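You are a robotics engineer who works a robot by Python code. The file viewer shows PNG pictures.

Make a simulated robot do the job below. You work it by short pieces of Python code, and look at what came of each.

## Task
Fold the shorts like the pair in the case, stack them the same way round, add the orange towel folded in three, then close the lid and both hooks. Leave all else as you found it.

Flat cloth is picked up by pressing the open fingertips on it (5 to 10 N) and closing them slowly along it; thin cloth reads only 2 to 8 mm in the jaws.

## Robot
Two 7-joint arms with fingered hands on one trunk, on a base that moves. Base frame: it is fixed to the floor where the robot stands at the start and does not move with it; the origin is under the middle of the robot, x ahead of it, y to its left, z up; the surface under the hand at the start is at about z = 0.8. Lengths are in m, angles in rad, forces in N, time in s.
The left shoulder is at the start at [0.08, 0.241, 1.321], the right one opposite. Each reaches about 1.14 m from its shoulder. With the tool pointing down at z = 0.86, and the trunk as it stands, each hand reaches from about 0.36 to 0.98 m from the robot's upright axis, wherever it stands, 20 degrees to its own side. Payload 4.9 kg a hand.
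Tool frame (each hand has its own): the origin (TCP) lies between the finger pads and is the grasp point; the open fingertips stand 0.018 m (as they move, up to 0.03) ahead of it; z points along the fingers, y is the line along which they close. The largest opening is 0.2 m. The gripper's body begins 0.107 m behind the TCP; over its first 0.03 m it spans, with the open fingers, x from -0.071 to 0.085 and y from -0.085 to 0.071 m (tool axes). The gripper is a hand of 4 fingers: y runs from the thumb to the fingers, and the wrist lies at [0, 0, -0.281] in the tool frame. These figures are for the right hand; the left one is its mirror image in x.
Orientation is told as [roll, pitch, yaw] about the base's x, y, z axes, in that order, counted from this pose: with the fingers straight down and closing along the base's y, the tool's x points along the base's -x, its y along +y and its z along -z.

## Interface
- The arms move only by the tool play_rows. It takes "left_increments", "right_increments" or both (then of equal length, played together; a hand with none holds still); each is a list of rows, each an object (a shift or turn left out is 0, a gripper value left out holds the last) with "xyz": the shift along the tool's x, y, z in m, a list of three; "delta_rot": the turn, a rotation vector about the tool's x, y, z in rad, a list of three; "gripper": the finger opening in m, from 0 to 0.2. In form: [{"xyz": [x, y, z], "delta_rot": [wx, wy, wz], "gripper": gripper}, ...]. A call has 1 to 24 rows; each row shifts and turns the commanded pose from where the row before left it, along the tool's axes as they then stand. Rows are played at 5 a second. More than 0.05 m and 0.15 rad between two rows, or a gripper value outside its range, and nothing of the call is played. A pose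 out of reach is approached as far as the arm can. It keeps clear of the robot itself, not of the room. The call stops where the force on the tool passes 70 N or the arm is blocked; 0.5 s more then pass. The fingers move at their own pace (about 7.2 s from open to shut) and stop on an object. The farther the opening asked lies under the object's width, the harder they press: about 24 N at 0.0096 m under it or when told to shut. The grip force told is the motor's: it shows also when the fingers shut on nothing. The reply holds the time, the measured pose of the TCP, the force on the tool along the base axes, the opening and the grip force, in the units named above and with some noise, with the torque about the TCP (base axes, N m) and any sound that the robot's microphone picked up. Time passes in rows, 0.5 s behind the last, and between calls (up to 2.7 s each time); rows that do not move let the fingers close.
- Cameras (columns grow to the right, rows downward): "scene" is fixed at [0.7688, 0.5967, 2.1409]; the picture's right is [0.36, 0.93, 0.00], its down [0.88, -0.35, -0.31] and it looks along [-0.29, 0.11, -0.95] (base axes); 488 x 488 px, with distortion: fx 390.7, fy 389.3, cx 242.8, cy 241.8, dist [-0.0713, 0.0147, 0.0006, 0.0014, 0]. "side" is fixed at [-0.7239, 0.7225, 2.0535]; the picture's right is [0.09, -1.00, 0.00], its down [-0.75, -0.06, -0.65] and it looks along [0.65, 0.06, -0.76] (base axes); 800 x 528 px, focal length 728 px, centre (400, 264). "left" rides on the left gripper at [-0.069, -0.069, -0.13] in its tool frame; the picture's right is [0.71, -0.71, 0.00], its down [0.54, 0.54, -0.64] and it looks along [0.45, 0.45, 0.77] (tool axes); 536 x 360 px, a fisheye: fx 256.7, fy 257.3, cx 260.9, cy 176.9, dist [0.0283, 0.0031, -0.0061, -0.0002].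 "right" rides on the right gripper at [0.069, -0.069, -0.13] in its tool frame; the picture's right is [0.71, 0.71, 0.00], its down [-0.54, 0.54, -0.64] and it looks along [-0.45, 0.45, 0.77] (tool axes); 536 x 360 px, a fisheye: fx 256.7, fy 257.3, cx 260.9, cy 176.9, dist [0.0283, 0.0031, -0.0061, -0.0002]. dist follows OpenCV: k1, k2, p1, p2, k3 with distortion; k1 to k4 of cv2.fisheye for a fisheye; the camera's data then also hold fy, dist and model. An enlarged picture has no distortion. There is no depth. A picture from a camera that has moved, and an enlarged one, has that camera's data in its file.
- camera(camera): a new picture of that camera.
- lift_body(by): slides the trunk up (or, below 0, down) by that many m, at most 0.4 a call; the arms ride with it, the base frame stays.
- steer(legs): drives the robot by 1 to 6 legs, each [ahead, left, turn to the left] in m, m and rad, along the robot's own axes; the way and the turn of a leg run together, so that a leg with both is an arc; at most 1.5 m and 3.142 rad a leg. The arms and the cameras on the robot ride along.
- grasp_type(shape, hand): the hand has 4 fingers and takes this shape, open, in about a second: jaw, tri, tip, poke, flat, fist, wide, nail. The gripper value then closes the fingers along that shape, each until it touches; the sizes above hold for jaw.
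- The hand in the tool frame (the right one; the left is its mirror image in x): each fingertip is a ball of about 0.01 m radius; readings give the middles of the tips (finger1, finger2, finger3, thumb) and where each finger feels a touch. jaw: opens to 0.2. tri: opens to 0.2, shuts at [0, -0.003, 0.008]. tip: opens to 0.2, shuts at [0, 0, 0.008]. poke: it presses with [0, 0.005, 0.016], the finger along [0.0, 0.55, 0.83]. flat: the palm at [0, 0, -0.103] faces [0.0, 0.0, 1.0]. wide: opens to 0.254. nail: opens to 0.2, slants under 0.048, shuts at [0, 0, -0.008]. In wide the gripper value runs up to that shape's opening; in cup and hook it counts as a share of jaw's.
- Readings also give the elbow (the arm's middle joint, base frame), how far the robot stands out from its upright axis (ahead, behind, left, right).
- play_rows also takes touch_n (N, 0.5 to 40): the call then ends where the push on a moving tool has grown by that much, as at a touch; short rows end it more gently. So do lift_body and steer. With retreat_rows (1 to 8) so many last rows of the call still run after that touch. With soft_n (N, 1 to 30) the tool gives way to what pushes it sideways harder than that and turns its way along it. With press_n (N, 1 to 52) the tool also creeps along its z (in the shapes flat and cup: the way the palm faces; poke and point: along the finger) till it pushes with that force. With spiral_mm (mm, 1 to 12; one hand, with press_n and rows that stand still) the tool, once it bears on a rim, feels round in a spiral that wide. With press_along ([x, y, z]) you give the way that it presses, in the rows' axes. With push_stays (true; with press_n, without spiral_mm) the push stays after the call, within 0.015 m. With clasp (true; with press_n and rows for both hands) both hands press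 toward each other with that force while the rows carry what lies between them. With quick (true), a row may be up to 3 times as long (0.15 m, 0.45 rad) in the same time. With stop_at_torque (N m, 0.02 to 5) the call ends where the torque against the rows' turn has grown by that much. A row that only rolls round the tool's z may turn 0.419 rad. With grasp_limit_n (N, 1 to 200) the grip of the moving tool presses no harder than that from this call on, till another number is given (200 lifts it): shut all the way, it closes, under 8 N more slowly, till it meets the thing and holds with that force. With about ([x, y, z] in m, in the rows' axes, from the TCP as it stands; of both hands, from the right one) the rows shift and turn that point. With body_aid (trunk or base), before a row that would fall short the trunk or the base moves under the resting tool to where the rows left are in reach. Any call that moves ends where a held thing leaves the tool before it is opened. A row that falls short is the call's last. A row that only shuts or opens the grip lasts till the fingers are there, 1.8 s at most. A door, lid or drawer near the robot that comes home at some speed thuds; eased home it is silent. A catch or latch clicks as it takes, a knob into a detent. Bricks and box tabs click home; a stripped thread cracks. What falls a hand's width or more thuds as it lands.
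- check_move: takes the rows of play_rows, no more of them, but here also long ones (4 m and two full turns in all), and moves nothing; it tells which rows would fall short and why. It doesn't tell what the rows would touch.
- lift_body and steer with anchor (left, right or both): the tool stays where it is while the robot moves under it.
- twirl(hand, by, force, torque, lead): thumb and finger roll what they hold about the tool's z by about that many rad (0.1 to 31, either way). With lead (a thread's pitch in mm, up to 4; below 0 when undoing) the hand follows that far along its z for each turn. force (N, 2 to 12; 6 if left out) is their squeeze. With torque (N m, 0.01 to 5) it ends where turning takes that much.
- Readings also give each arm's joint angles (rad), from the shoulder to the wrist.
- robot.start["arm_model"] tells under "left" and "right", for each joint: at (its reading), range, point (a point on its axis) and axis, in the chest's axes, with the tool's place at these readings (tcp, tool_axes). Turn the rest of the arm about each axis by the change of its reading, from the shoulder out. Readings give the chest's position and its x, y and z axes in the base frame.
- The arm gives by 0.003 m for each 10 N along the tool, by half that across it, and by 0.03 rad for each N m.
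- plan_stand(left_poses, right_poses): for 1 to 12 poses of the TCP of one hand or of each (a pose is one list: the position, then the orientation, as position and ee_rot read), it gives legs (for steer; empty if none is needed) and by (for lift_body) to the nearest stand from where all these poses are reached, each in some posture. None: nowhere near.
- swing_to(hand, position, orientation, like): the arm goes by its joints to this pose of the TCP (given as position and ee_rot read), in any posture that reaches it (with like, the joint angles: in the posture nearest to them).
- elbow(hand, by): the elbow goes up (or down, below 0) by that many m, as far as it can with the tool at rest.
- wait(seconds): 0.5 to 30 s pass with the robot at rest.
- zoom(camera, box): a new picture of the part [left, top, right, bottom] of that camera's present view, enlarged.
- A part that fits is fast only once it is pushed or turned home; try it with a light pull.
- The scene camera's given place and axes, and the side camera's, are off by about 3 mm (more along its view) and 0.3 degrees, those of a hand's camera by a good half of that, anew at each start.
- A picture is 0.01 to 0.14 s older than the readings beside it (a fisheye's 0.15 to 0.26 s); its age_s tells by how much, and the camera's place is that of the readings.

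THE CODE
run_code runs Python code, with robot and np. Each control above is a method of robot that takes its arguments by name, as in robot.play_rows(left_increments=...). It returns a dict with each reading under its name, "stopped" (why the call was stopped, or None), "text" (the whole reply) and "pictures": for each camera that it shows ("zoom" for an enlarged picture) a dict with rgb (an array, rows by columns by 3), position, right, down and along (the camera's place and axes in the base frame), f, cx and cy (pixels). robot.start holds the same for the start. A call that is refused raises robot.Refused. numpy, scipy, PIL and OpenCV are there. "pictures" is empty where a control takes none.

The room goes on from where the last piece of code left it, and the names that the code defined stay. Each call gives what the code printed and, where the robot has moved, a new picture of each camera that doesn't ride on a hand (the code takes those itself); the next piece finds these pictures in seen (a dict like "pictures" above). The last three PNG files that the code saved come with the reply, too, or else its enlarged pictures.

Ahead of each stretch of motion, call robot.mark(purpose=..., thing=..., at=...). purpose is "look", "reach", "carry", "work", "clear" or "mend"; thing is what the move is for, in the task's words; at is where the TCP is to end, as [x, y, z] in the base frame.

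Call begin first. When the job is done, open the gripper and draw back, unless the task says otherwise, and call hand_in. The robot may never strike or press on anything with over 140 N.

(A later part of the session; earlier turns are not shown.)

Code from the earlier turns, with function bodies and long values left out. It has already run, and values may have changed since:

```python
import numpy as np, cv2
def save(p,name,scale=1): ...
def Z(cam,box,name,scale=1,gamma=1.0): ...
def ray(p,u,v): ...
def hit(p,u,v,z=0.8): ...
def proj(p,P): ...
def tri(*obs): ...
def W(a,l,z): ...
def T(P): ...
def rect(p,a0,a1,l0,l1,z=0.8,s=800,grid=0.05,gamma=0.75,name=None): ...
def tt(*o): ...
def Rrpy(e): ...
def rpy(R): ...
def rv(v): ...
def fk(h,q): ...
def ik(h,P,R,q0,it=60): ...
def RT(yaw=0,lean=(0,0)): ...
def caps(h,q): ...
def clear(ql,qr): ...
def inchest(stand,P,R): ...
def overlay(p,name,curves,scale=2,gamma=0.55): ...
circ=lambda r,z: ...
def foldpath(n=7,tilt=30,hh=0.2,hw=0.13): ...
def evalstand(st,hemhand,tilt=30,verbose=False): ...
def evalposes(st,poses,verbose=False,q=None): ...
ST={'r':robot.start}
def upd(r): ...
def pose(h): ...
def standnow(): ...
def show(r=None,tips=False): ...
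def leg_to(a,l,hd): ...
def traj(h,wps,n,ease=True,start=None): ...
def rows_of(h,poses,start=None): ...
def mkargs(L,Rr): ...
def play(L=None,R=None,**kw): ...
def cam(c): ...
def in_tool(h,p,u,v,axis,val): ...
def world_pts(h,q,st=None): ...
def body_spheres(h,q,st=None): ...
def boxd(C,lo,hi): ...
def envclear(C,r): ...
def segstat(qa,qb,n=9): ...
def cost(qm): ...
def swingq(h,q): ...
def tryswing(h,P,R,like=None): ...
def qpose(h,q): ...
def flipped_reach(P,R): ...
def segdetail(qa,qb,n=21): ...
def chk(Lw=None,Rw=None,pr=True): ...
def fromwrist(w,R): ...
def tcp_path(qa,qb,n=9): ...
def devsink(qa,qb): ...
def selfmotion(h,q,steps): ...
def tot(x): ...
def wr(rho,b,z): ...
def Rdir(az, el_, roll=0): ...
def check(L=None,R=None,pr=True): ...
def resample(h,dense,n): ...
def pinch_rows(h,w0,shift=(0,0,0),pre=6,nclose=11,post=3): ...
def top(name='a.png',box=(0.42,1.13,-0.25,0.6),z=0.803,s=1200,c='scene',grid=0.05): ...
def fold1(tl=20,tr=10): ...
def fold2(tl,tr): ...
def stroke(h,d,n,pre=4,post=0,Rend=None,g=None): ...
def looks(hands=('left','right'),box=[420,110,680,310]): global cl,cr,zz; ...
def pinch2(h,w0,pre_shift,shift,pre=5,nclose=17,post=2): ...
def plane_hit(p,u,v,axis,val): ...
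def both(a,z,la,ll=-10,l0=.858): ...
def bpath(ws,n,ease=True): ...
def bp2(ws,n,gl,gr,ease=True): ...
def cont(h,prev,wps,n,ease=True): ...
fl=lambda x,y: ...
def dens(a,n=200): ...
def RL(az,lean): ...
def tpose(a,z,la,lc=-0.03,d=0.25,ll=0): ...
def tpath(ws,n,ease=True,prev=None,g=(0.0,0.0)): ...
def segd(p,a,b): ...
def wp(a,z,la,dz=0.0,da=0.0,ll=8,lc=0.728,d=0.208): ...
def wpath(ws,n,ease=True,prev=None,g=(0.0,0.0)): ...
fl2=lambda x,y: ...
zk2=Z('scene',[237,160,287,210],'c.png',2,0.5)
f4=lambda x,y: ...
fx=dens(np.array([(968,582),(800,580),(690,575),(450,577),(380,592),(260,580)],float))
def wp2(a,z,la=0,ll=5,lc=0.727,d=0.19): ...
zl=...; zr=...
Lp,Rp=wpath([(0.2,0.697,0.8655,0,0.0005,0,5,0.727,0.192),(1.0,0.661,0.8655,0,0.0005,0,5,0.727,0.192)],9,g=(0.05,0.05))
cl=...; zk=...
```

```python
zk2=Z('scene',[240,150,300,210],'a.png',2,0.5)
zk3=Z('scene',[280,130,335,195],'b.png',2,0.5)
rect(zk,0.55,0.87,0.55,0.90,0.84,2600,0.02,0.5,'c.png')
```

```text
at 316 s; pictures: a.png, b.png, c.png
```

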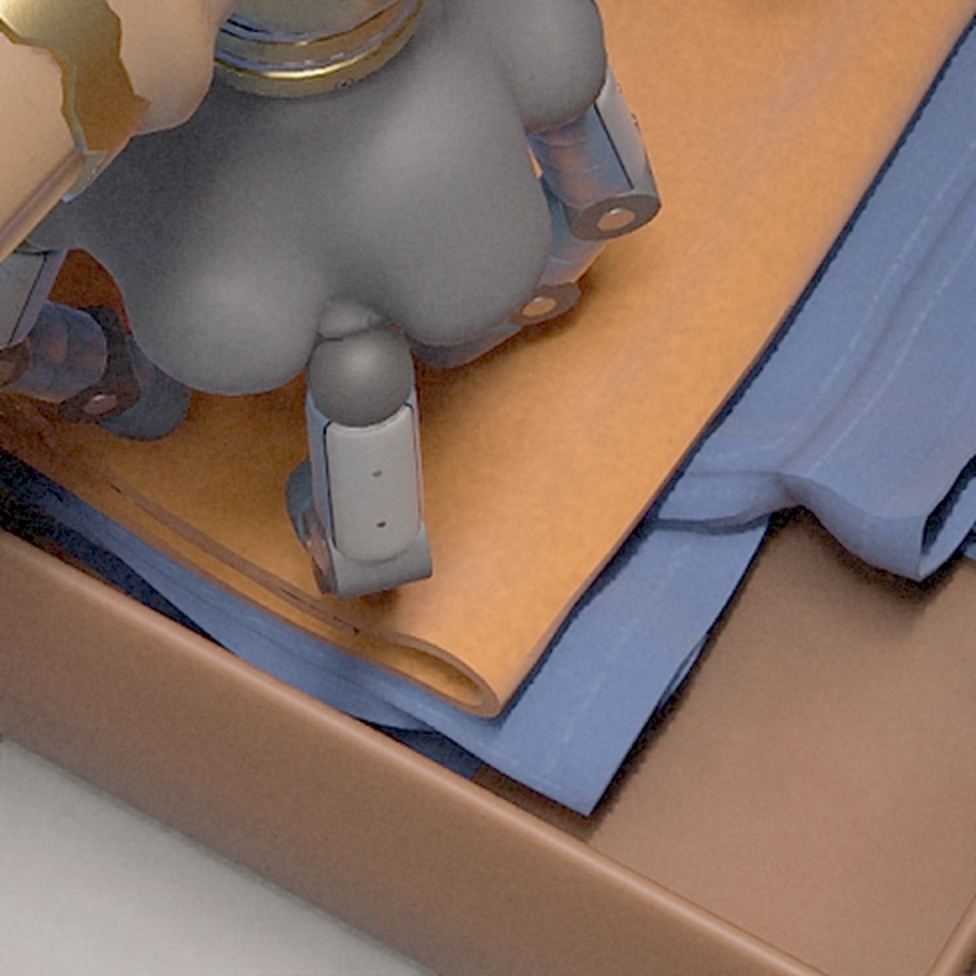

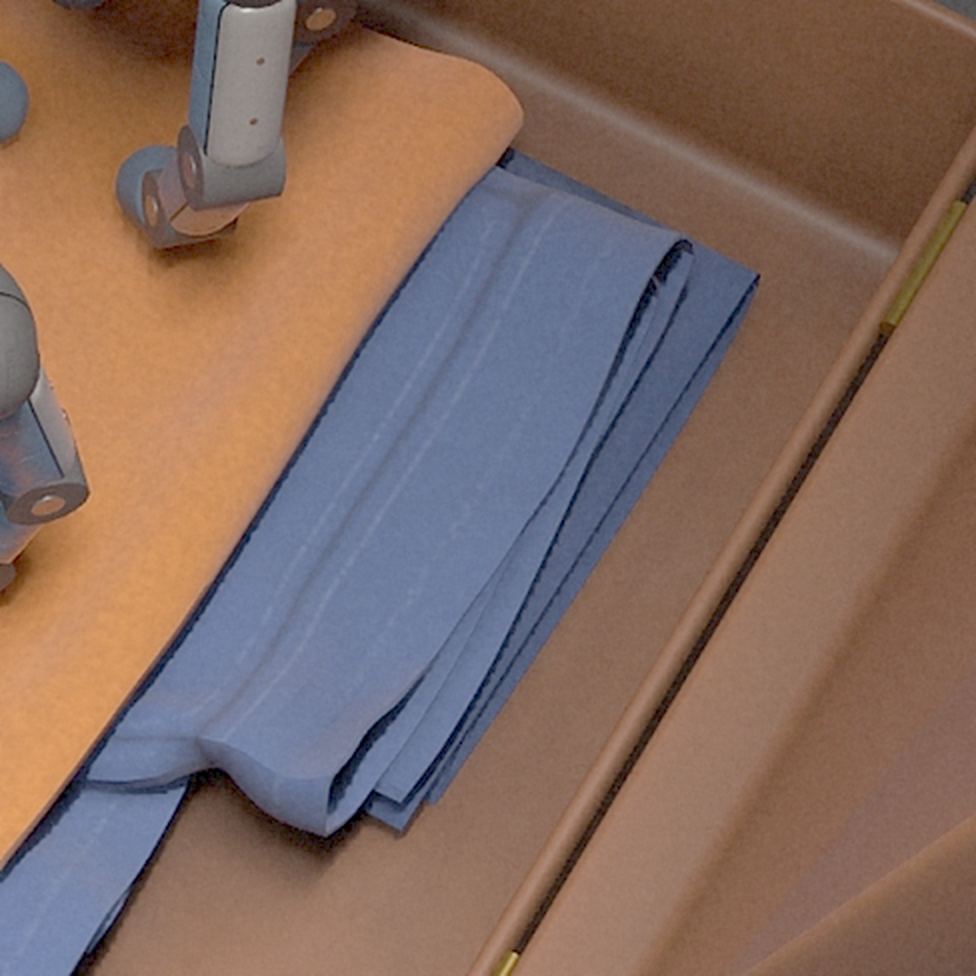

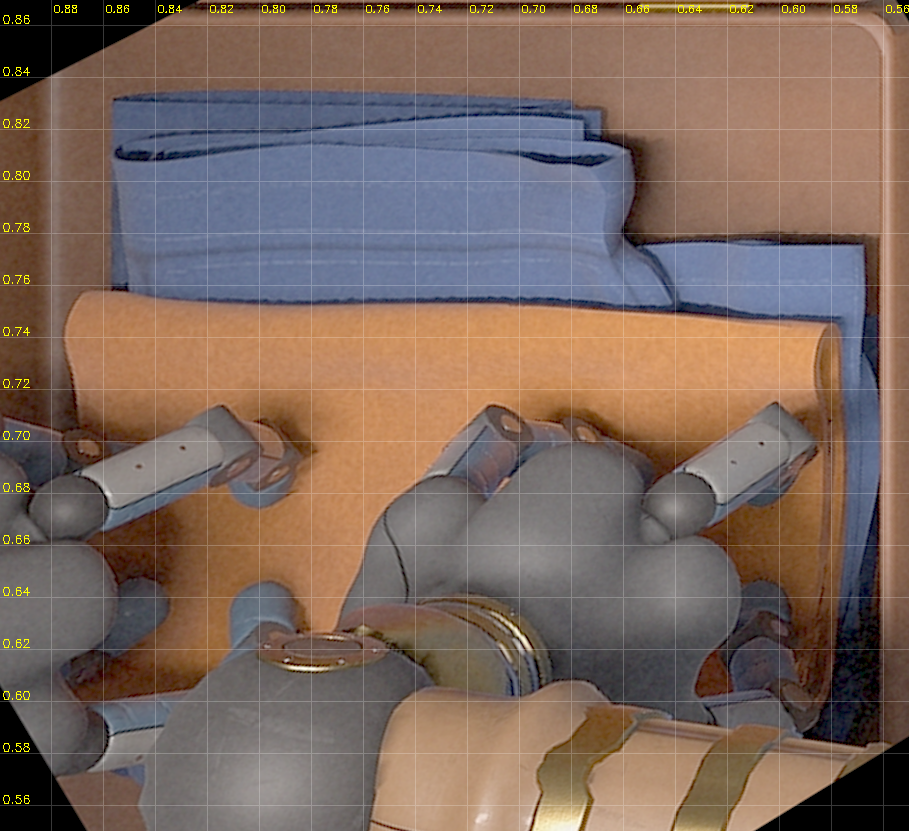

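```python
RqW=RT(-225,(-20,0))
Lp=traj('left',[(0.25,W(0.668,0.823,0.892),RT(-225,(-2,5)),0.03),(0.72,W(0.775,0.775,0.888),RT(-225,(-17,1)),0.03),(1.0,W(0.798,0.763,0.846),RqW,0.03)],12)
Rp=traj('right',[(0.25,W(0.66,0.628,0.895),RT(-45,(0,-6)),0.06),(1.0,W(0.625,0.605,0.93),RT(-45,(-3,-12)),0.06)],12)
if check(Lp,Rp):
    robot.mark(purpose='mend',thing='shorts',at=list(map(float,W(0.83,0.763,0.84))))
    play(Lp,Rp); show(tips=True)
    P,R_=pose('left'); print([T(P+R_@np.array(t)).round(4).tolist() for t in ST['r']['left_fingertips']])
    cl=cam('left'); save((255*(cl['rgb']/255.)**0.5).astype(np.uint8)[::-1,::-1].copy(),'l.png',2)
    cr=cam('right'); save((255*(cr['rgb']/255.)**0.55).astype(np.uint8)[::-1,::-1].copy(),'r.png',2)
    zk=Z('scene',[230,115,335,220],'c.png',2,0.5)
```

```text
check: every row is in reach
t 319.5 stopped None stand [0.141 0.689 0.116 1.322]
  left T [0.7964 0.762  0.8513] zT [ 0.33 -0.   -0.94] yT [-0.67 -0.71 -0.23] F [-6.1  1.2 17.2] w 0.0304 gf 0.0 q [ 0.62  1.36 -1.89  1.96  0.9  -1.32 -0.88] elb [0.59 1.15 1.22]
    tips [[-0.0231, -0.0009, 0.0082], [-0.0009, 0.0232, 0.0083], [0.0251, 0.0002, 0.0072], [-0.0002, -0.0253, 0.0075]]
  right T [0.6255 0.6052 0.9302] zT [ 0.05  0.21 -0.98] yT [0.7  0.69 0.18] F [-0.5 -1.4 -1.7] w 0.0587 gf 0.1 q [ 0.9   1.24 -1.73  2.33  1.2  -1.47  0.65] elb [0.51 0.14 1.17]
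    tips [[0.0404, -0.0001, 0.0091], [-0.0009, 0.0398, 0.0081], [-0.0403, -0.0002, 0.0082], [-0.0004, -0.0402, 0.009]]
  | left joints allow a turn about the tool's z of: [2.618, -4.887]
  | right joints allow a turn about the tool's z of: [2.618, -3.84]
[[0.7844, 0.779, 0.8384], [0.7831, 0.7462, 0.8378], [0.8154, 0.7441, 0.8504], [0.8157, 0.78, 0.8501]]
at 320 s; pictures: scene, side, l.png, r.png, c.png
```

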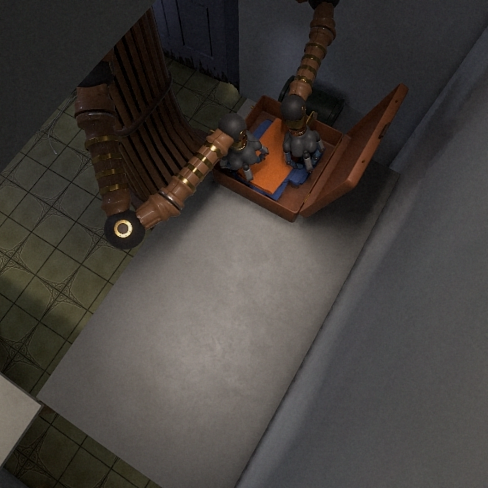

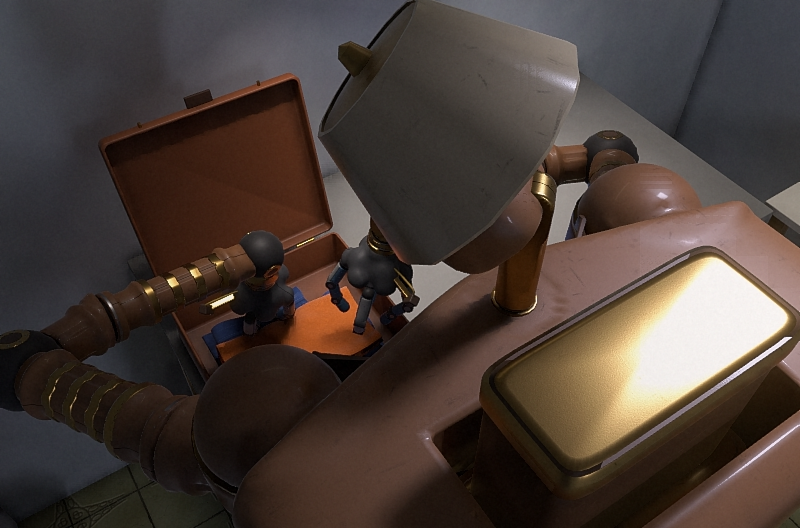

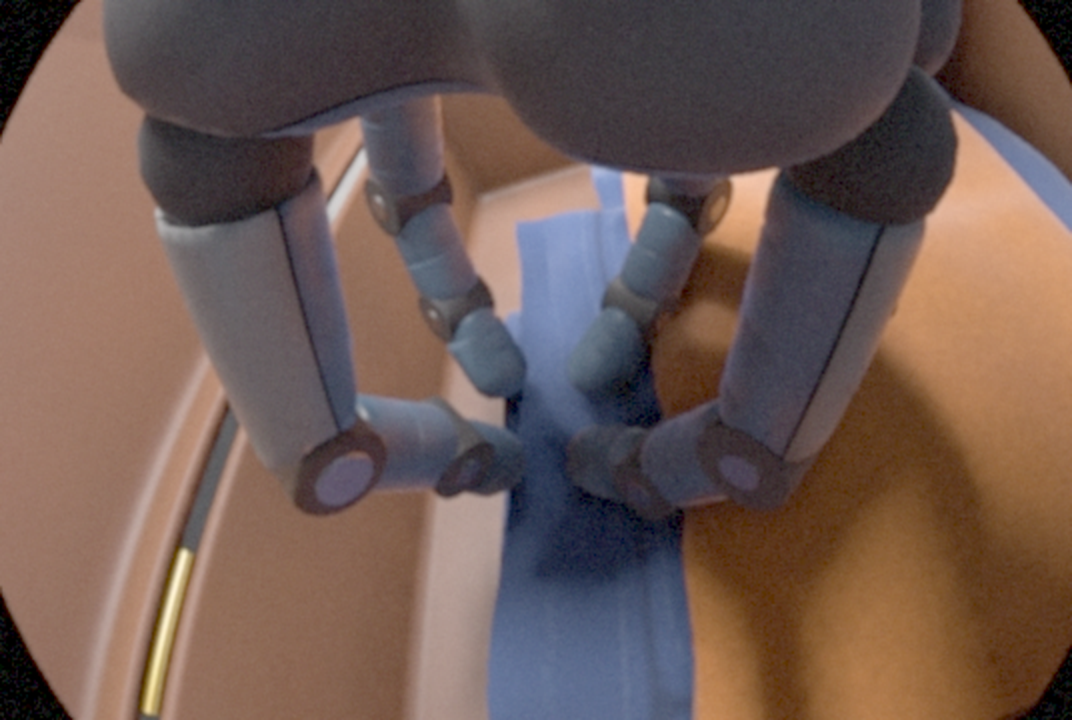

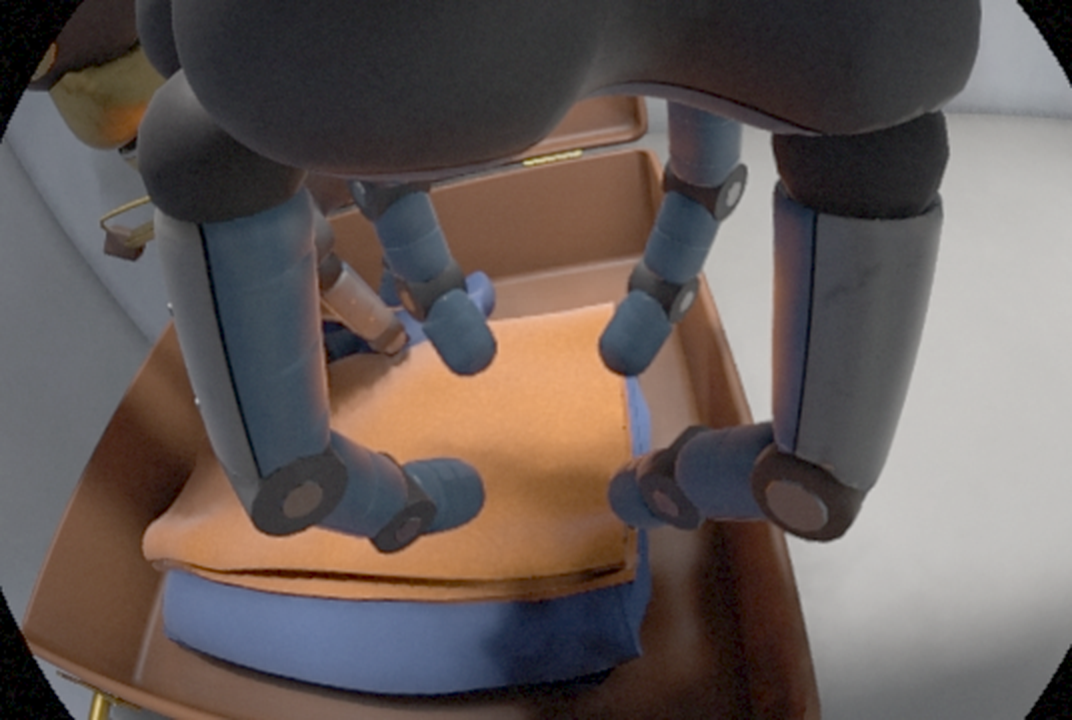

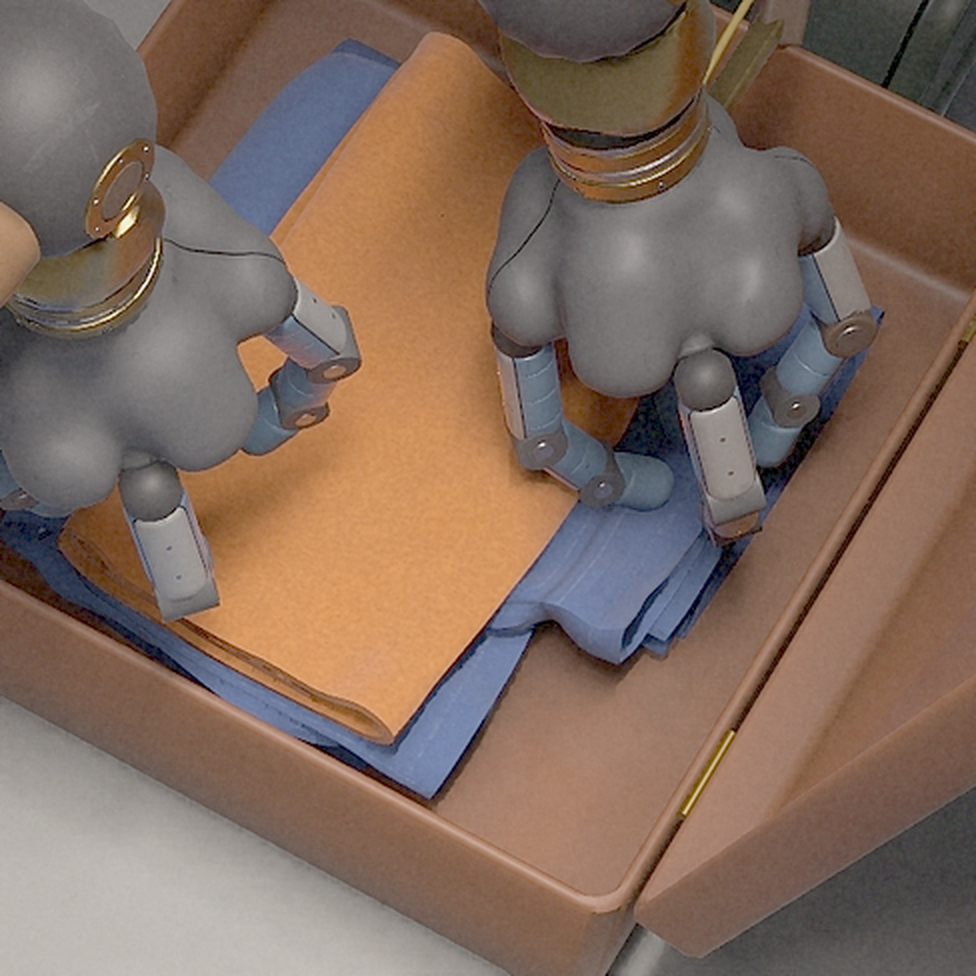

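```python
P,R_=pose('left')
Lp=[(P+W(-0.001,0,0.003),R_,0.03)]*2
Lp+=cont('left',Lp,[(1.0,P+W(0.030,0,0.003),RT(-225,(-24,0)),0.021)],9)
play(Lp,None,press_n=5); show()
cl=cam('left'); save((255*(cl['rgb']/255.)**0.5).astype(np.uint8)[::-1,::-1].copy(),'l.png',2)
zk=Z('scene',[230,115,335,220],'c.png',2,0.5)
rect(zk,0.55,0.87,0.55,0.90,0.84,2600,0.02,0.5,'a.png')
```

```text
t 322.9 stopped None stand [0.141 0.689 0.116 1.322]
  left T [0.8258 0.7626 0.8533] zT [ 0.41 -0.   -0.91] yT [-0.65 -0.7  -0.29] F [-2.5 -0.2  2.7] w 0.0211 gf 0.1 q [ 0.62  1.36 -1.9   1.94  0.82 -1.3  -0.87] elb [0.6  1.15 1.21]
  right T [0.6258 0.6051 0.9303] zT [ 0.05  0.21 -0.98] yT [0.7  0.69 0.18] F [-2.  -1.4 -1.5] w 0.0587 gf 0.1 q [ 0.9   1.24 -1.73  2.33  1.2  -1.47  0.66] elb [0.51 0.14 1.17]
  | left joints allow a turn about the tool's z of: [2.618, -4.887]
at 323 s; pictures: scene, side, l.png, c.png, a.png
```

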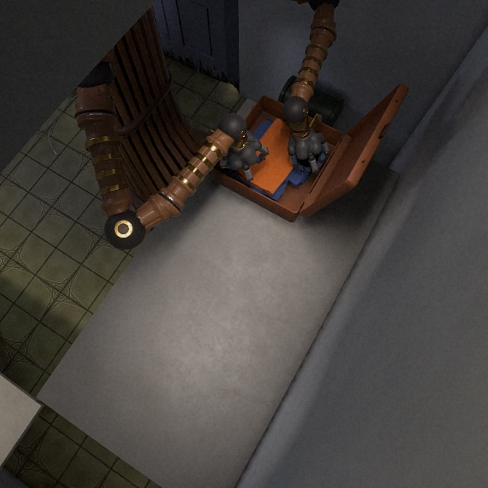

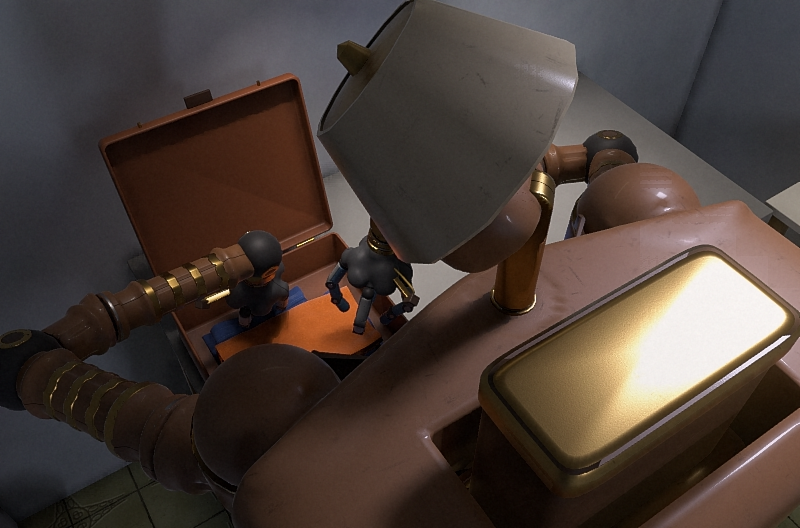

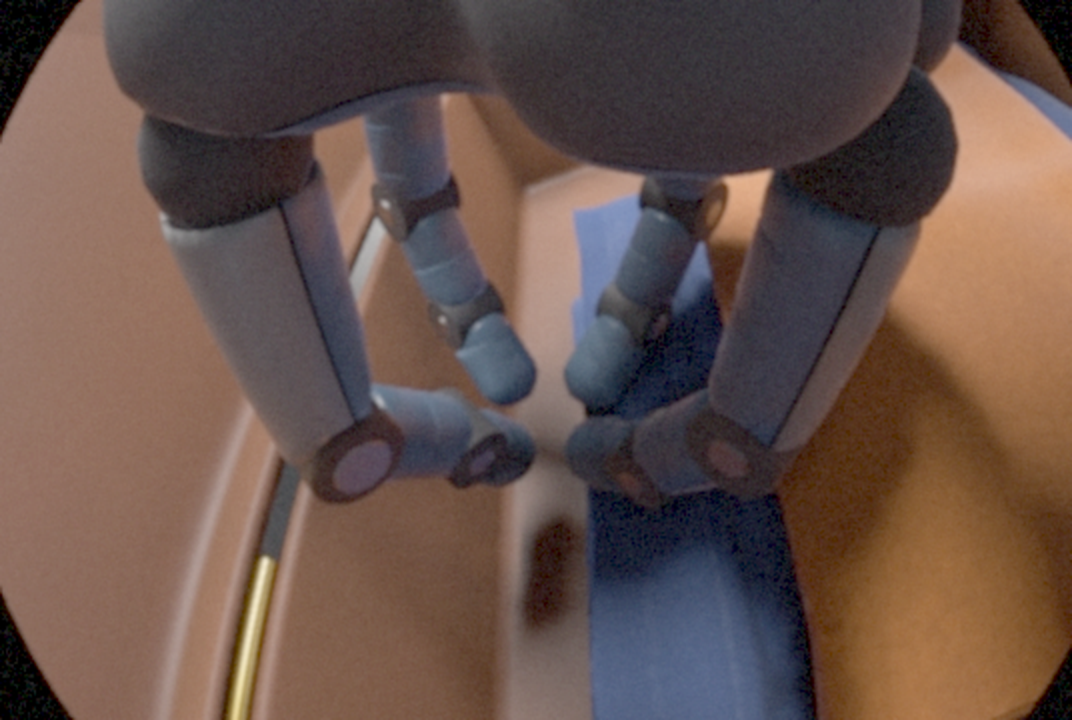

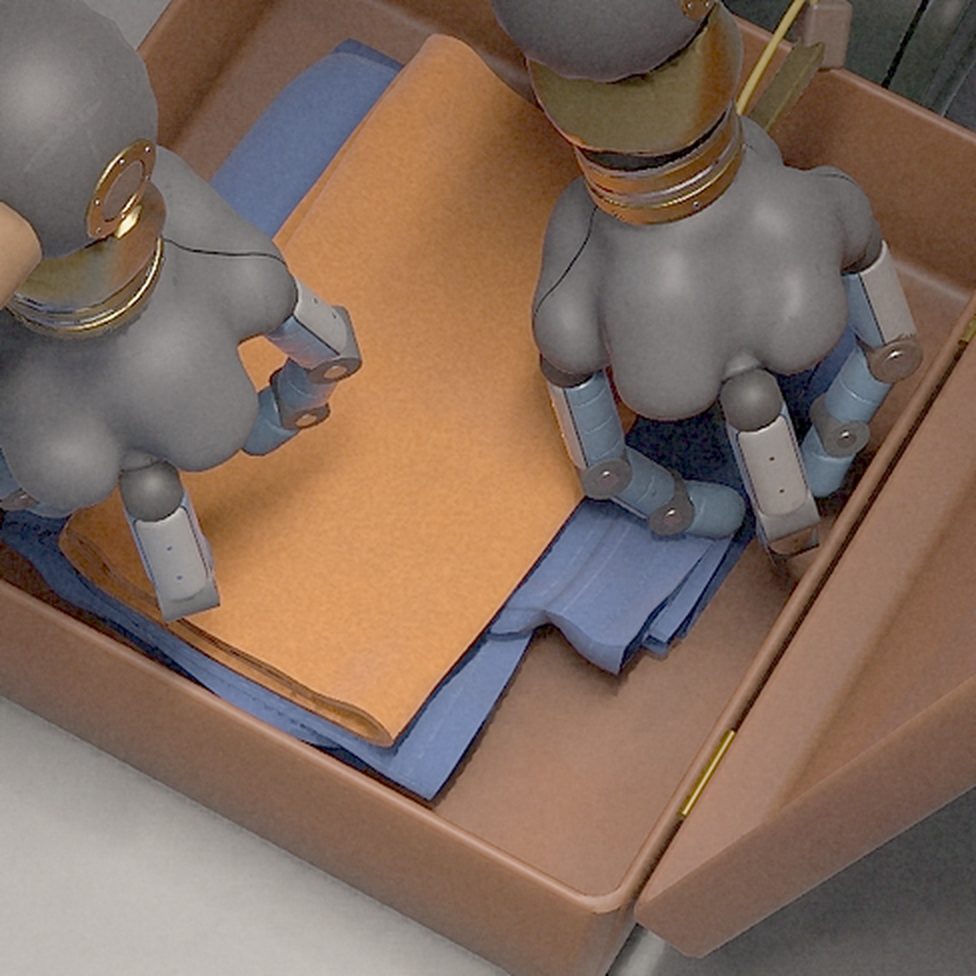

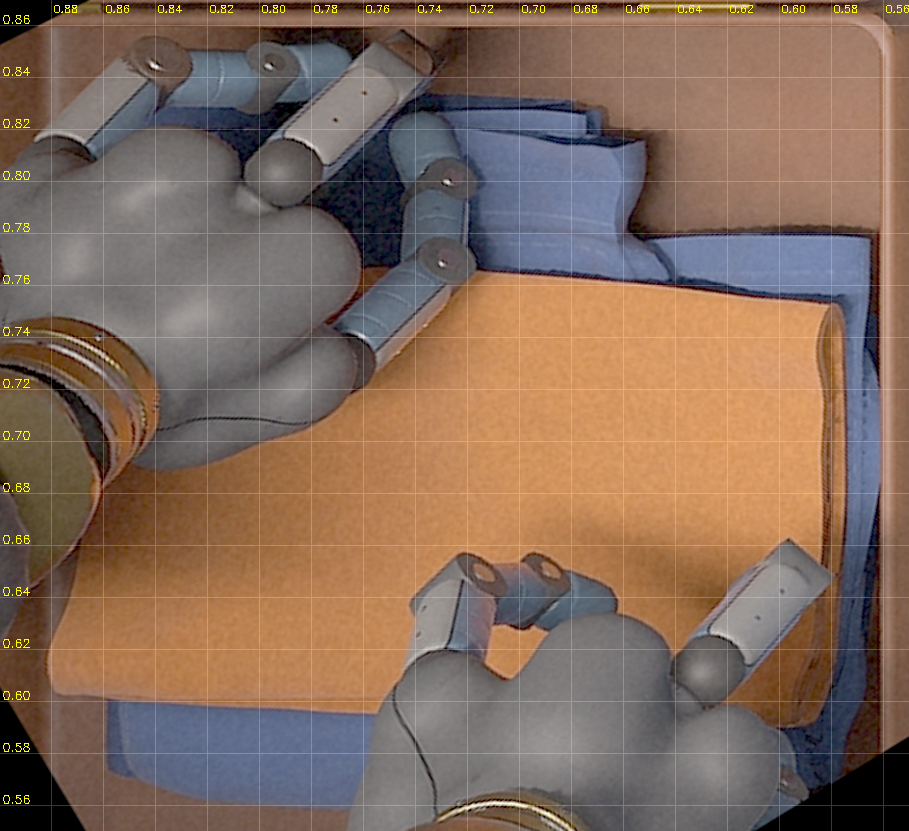

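```python
RqL=RT(-225,(6,8));RqR=RT(-45,(6,-8))
Lp=traj('left',[(0.25,W(0.812,0.768,0.89),RT(-225,(-19,1)),0.068),(0.65,W(0.70,0.812,0.91),RT(-225,(-3,6)),0.068),(1.0,W(0.635,0.82,0.897),RqL,0.068)],13)
Rp=traj('right',[(0.6,W(0.624,0.615,0.92),RT(-45,(2,-11)),0.068),(1.0,W(0.623,0.64,0.897),RqR,0.068)],13)
if check(Lp,Rp):
    robot.mark(purpose='mend',thing='orange towel',at=list(map(float,W(0.635,0.82,0.872))))
    play(Lp,Rp); show()
    zl=robot.zoom(camera='left',box=[170,20,410,220])['pictures']['zoom']; save((255*(zl['rgb']/255.)**0.5).astype(np.uint8)[::-1,::-1].copy(),'b.png',2)
    cr=cam('right'); save((255*(cr['rgb']/255.)**0.55).astype(np.uint8)[::-1,::-1].copy(),'r.png',2)
    zk=Z('scene',[230,115,335,220],'c.png',2,0.5)
```

```text
check: every row is in reach
t 326.3 stopped None stand [0.141 0.689 0.116 1.323]
  left T [0.635  0.8197 0.8944] zT [-0.1  -0.14 -0.99] yT [-0.7  -0.7   0.17] F [-1.4  0.  -1.1] w 0.0683 gf 0.1 q [ 0.9   1.37 -1.83  2.19  1.39 -1.37 -1.05] elb [0.52 1.25 1.22]
  right T [0.6234 0.6405 0.8964] zT [-0.1   0.14 -0.99] yT [0.71 0.71 0.03] F [-0.8 -1.5 -1.5] w 0.0661 gf 0.1 q [ 0.74  1.22 -1.74  2.17  1.31 -1.51  0.66] elb [0.56 0.2  1.16]
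  | left joints allow a turn about the tool's z of: [1.92, -4.189]
  | right joints allow a turn about the tool's z of: [2.443, -3.665]
at 326 s; pictures: scene, side, b.png, r.png, c.png
```

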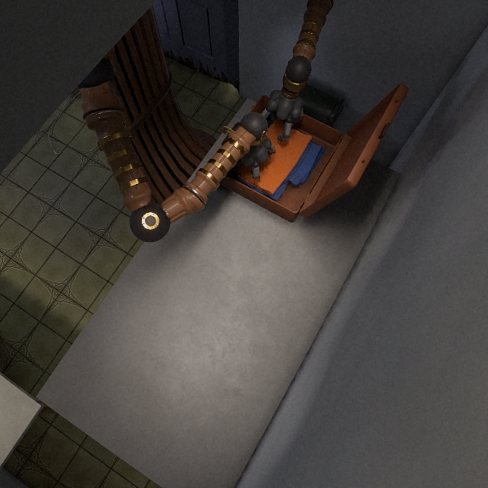

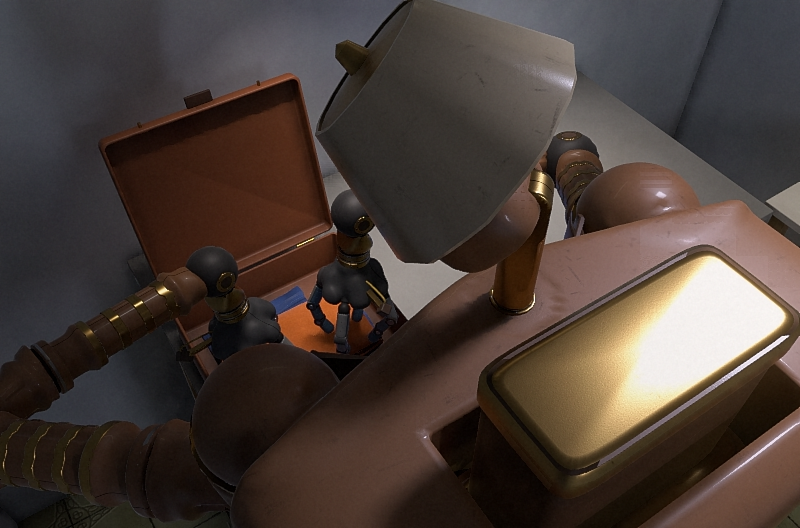

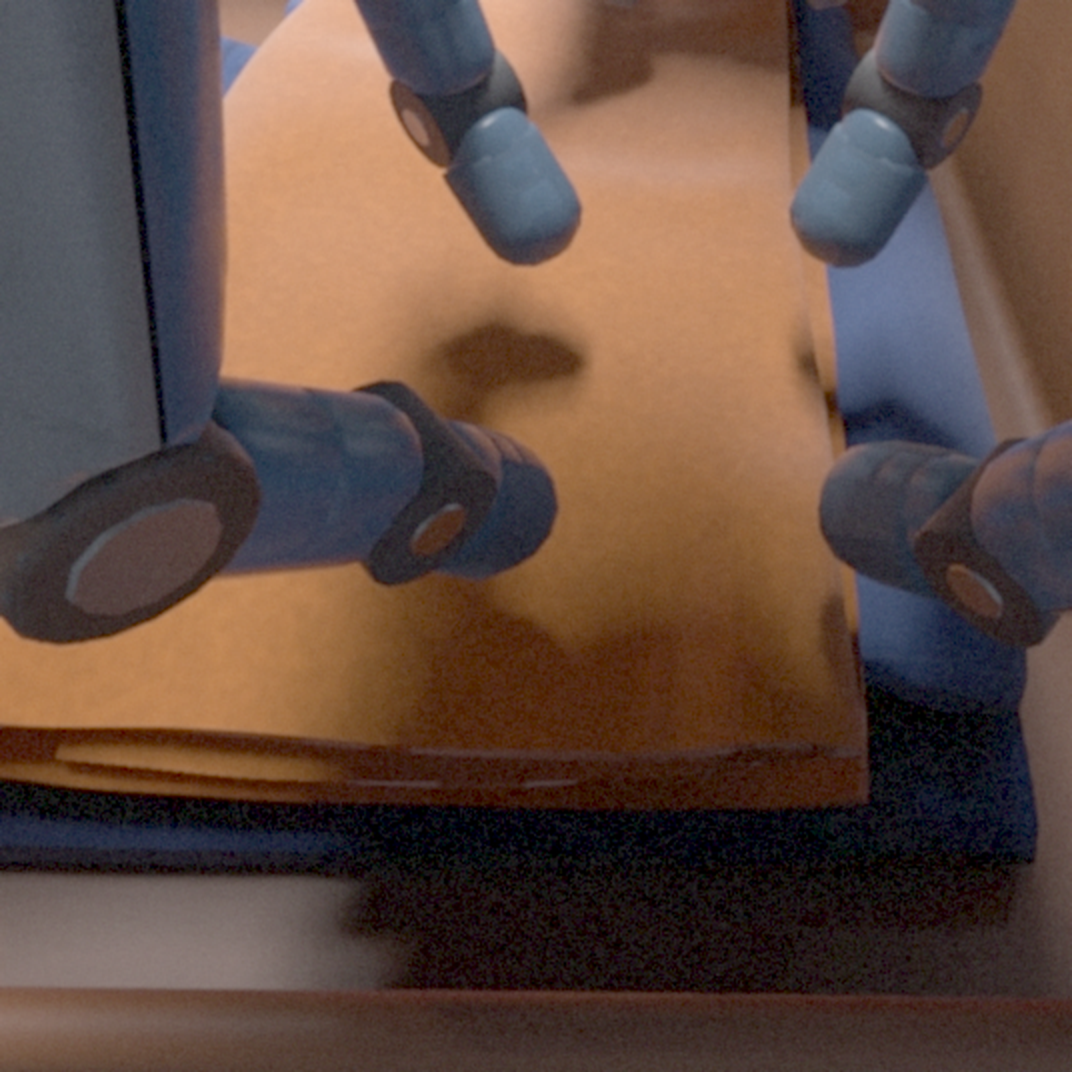

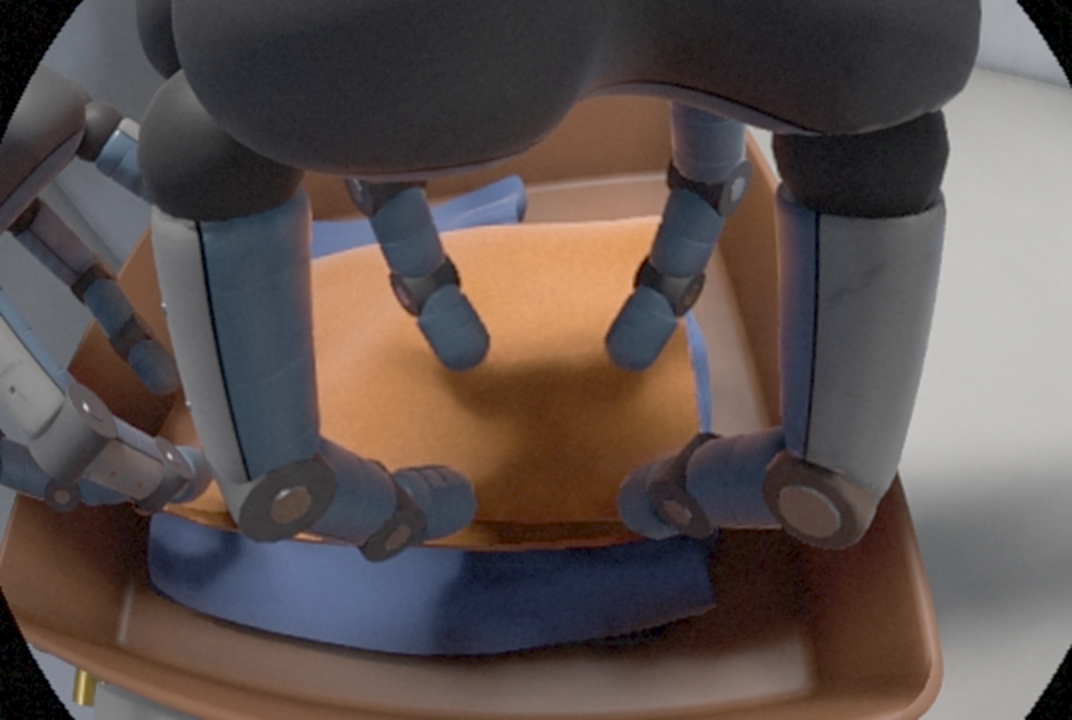

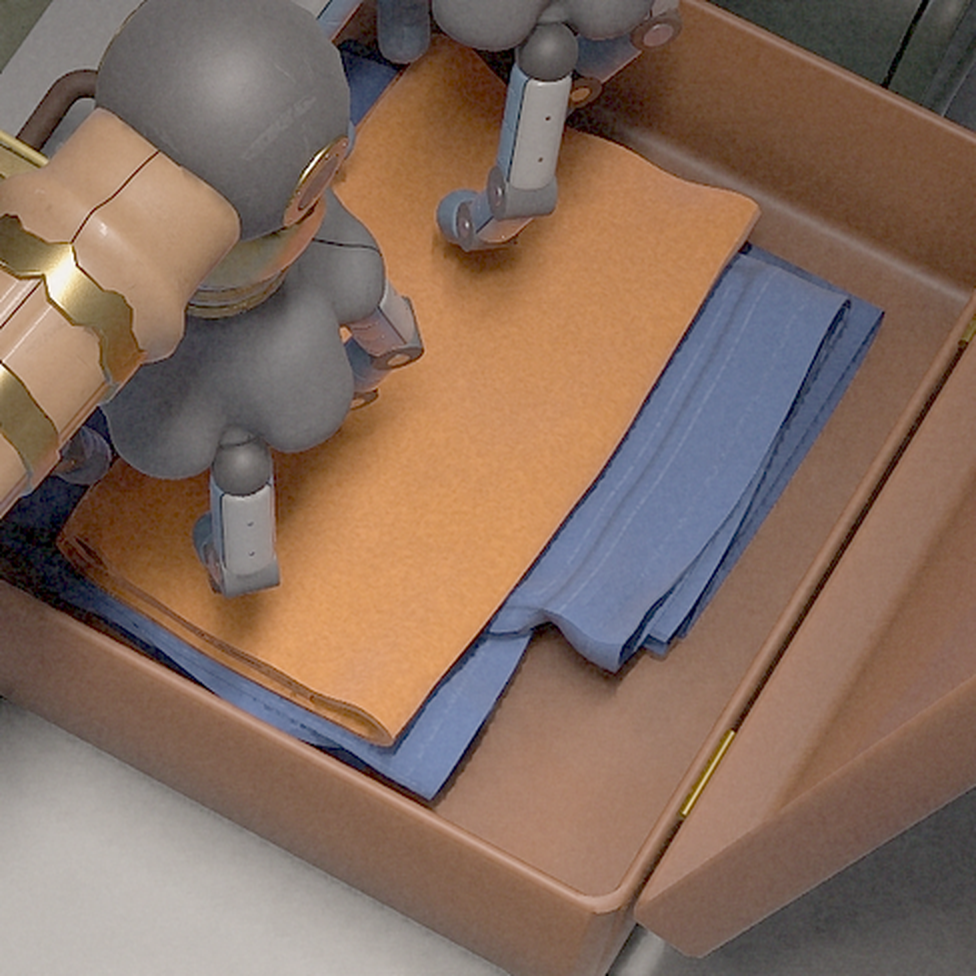

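```python
for z in (0.84,0.85,0.86):
    print(z,'E1L',T(hit(zl,*fl(57,755),z)).round(3),'XL',T(hit(zl,*fl(866,752),z)).round(3),T(hit(zl,*fl(845,600),z)).round(3),T(hit(zl,*fl(822,400),z)).round(3),'E2L',T(hit(zl,*fl(868,802),z)).round(3),'| XR',T(hit(cr,*fl2(600,527),z)).round(3),T(hit(cr,*fl2(490,524),z)).round(3),'E2R',T(hit(cr,*fl2(600,548),z)).round(3))
    print('   scene XR',T(hit(zk,68/2,532/2,z)).round(3),'E1R',T(hit(zk,318/2,699/2,z)).round(3),'YR',T(hit(zk,392/2,742/2,z)).round(3),'YL',T(hit(zk,760/2,208/2,z)).round(3))
for h in('left','right'):
    P,R_=pose(h); print([T(P+R_@np.array(t)).round(4).tolist() for t in ST['r'][h+'_fingertips']])
```

```text
0.84 E1L [0.731 0.876 0.84 ] XL [0.597 0.872 0.84 ] [0.597 0.843 0.84 ] [0.596 0.792 0.84 ] E2L [0.598 0.88  0.84 ] | XR [0.595 0.629 0.84 ] [0.598 0.672 0.84 ] E2R [0.586 0.629 0.84 ]
   scene XR [0.594 0.593 0.84 ] E1R [0.718 0.581 0.84 ] YR [0.753 0.58  0.84 ] YL [0.765 0.874 0.84 ]
0.85 E1L [0.726 0.88  0.85 ] XL [0.6   0.875 0.85 ] [0.6   0.849 0.85 ] [0.599 0.801 0.85 ] E2L [0.601 0.883 0.85 ] | XR [0.592 0.628 0.85 ] [0.595 0.67  0.85 ] E2R [0.584 0.629 0.85 ]
   scene XR [0.596 0.589 0.85 ] E1R [0.72  0.576 0.85 ] YR [0.755 0.575 0.85 ] YL [0.766 0.867 0.85 ]
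0.86 E1L [0.721 0.883 0.86 ] XL [0.603 0.879 0.86 ] [0.603 0.854 0.86 ] [0.602 0.809 0.86 ] E2L [0.604 0.886 0.86 ] | XR [0.589 0.628 0.86 ] [0.592 0.667 0.86 ] E2R [0.581 0.628 0.86 ]
   scene XR [0.599 0.584 0.86 ] E1R [0.722 0.572 0.86 ] YR [0.757 0.571 0.86 ] YL [0.768 0.86  0.86 ]
[[0.6031, 0.8497, 0.8854], [0.6029, 0.7888, 0.8941], [0.665, 0.7877, 0.8883], [0.6644, 0.8481, 0.8793]]
[[0.5919, 0.6718, 0.8952], [0.6536, 0.6726, 0.8903], [0.653, 0.6111, 0.8812], [0.5917, 0.611, 0.886]]
at 326 s; pictures: none, as the robot has not moved
```

```python
def softpinch(h,dz,shift,w0,npre=4,ncl=13):
    P,R_=pose(h); out=[(P+W(0,0,dz)*min(1,k/(npre-1)),R_,w0) for k in range(1,npre+1)]
    P=out[-1][0]
    out+=[(P+W(*shift)*k/ncl,R_,max(0.0,w0*(1-k/ncl))) for k in range(1,ncl+1)]
    return out+[(out[-1][0],R_,0.0)]*3
Lp=softpinch('left',-0.0245,(-0.017,0.016,-0.004),0.068)
Rp=softpinch('right',-0.0255,(-0.017,-0.016,-0.004),0.068)
play(Lp,Rp); show(tips=True)
zl=robot.zoom(camera='left',box=[170,20,410,220])['pictures']['zoom']; save((255*(zl['rgb']/255.)**0.5).astype(np.uint8)[::-1,::-1].copy(),'b.png',2)
cr=cam('right'); save((255*(cr['rgb']/255.)**0.55).astype(np.uint8)[::-1,::-1].copy(),'r.png',2)
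zk=Z('scene',[225,130,305,210],'c.png',2,0.45)
```

```text
t 328.1 stopped stopped in row 8 (right hand): the held thing left the tool; the commanded pose is now the measured one stand [0.141 0.689 0.116 1.323]
  left T [0.6304 0.8248 0.8688] zT [-0.1  -0.14 -0.99] yT [-0.7  -0.7   0.17] F [-0.3  0.6 -1.3] w 0.0428 gf 10.7 q [ 0.92  1.34 -1.88  2.18  1.34 -1.35 -1.06] elb [0.51 1.25 1.21]
    tips [[-0.0125, -0.0002, -0.0014], [-0.0003, 0.0117, -0.0038], [0.0104, -0.0015, -0.0023], [0.0001, -0.0183, 0.001]]
  right T [0.6185 0.6362 0.87  ] zT [-0.1   0.14 -0.99] yT [0.71 0.7  0.03] F [-1.5  1.5 -1.5] w 0.0451 gf 9.4 q [ 0.76  1.19 -1.78  2.16  1.25 -1.48  0.64] elb [0.55 0.19 1.15]
    tips [[0.0188, -0.0001, 0.0022], [-0.0003, 0.02, 0.0023], [-0.0187, -0.0001, 0.002], [0.0002, -0.0251, 0.0043]]
  | left joints allow a turn about the tool's z of: [1.92, -4.363]
  | right joints allow a turn about the tool's z of: [2.618, -3.665]
  | stopped in row 8 (right hand): the held thing left the tool; the commanded pose is now the measured one
at 329 s; pictures: scene, side, b.png, r.png, c.png
```

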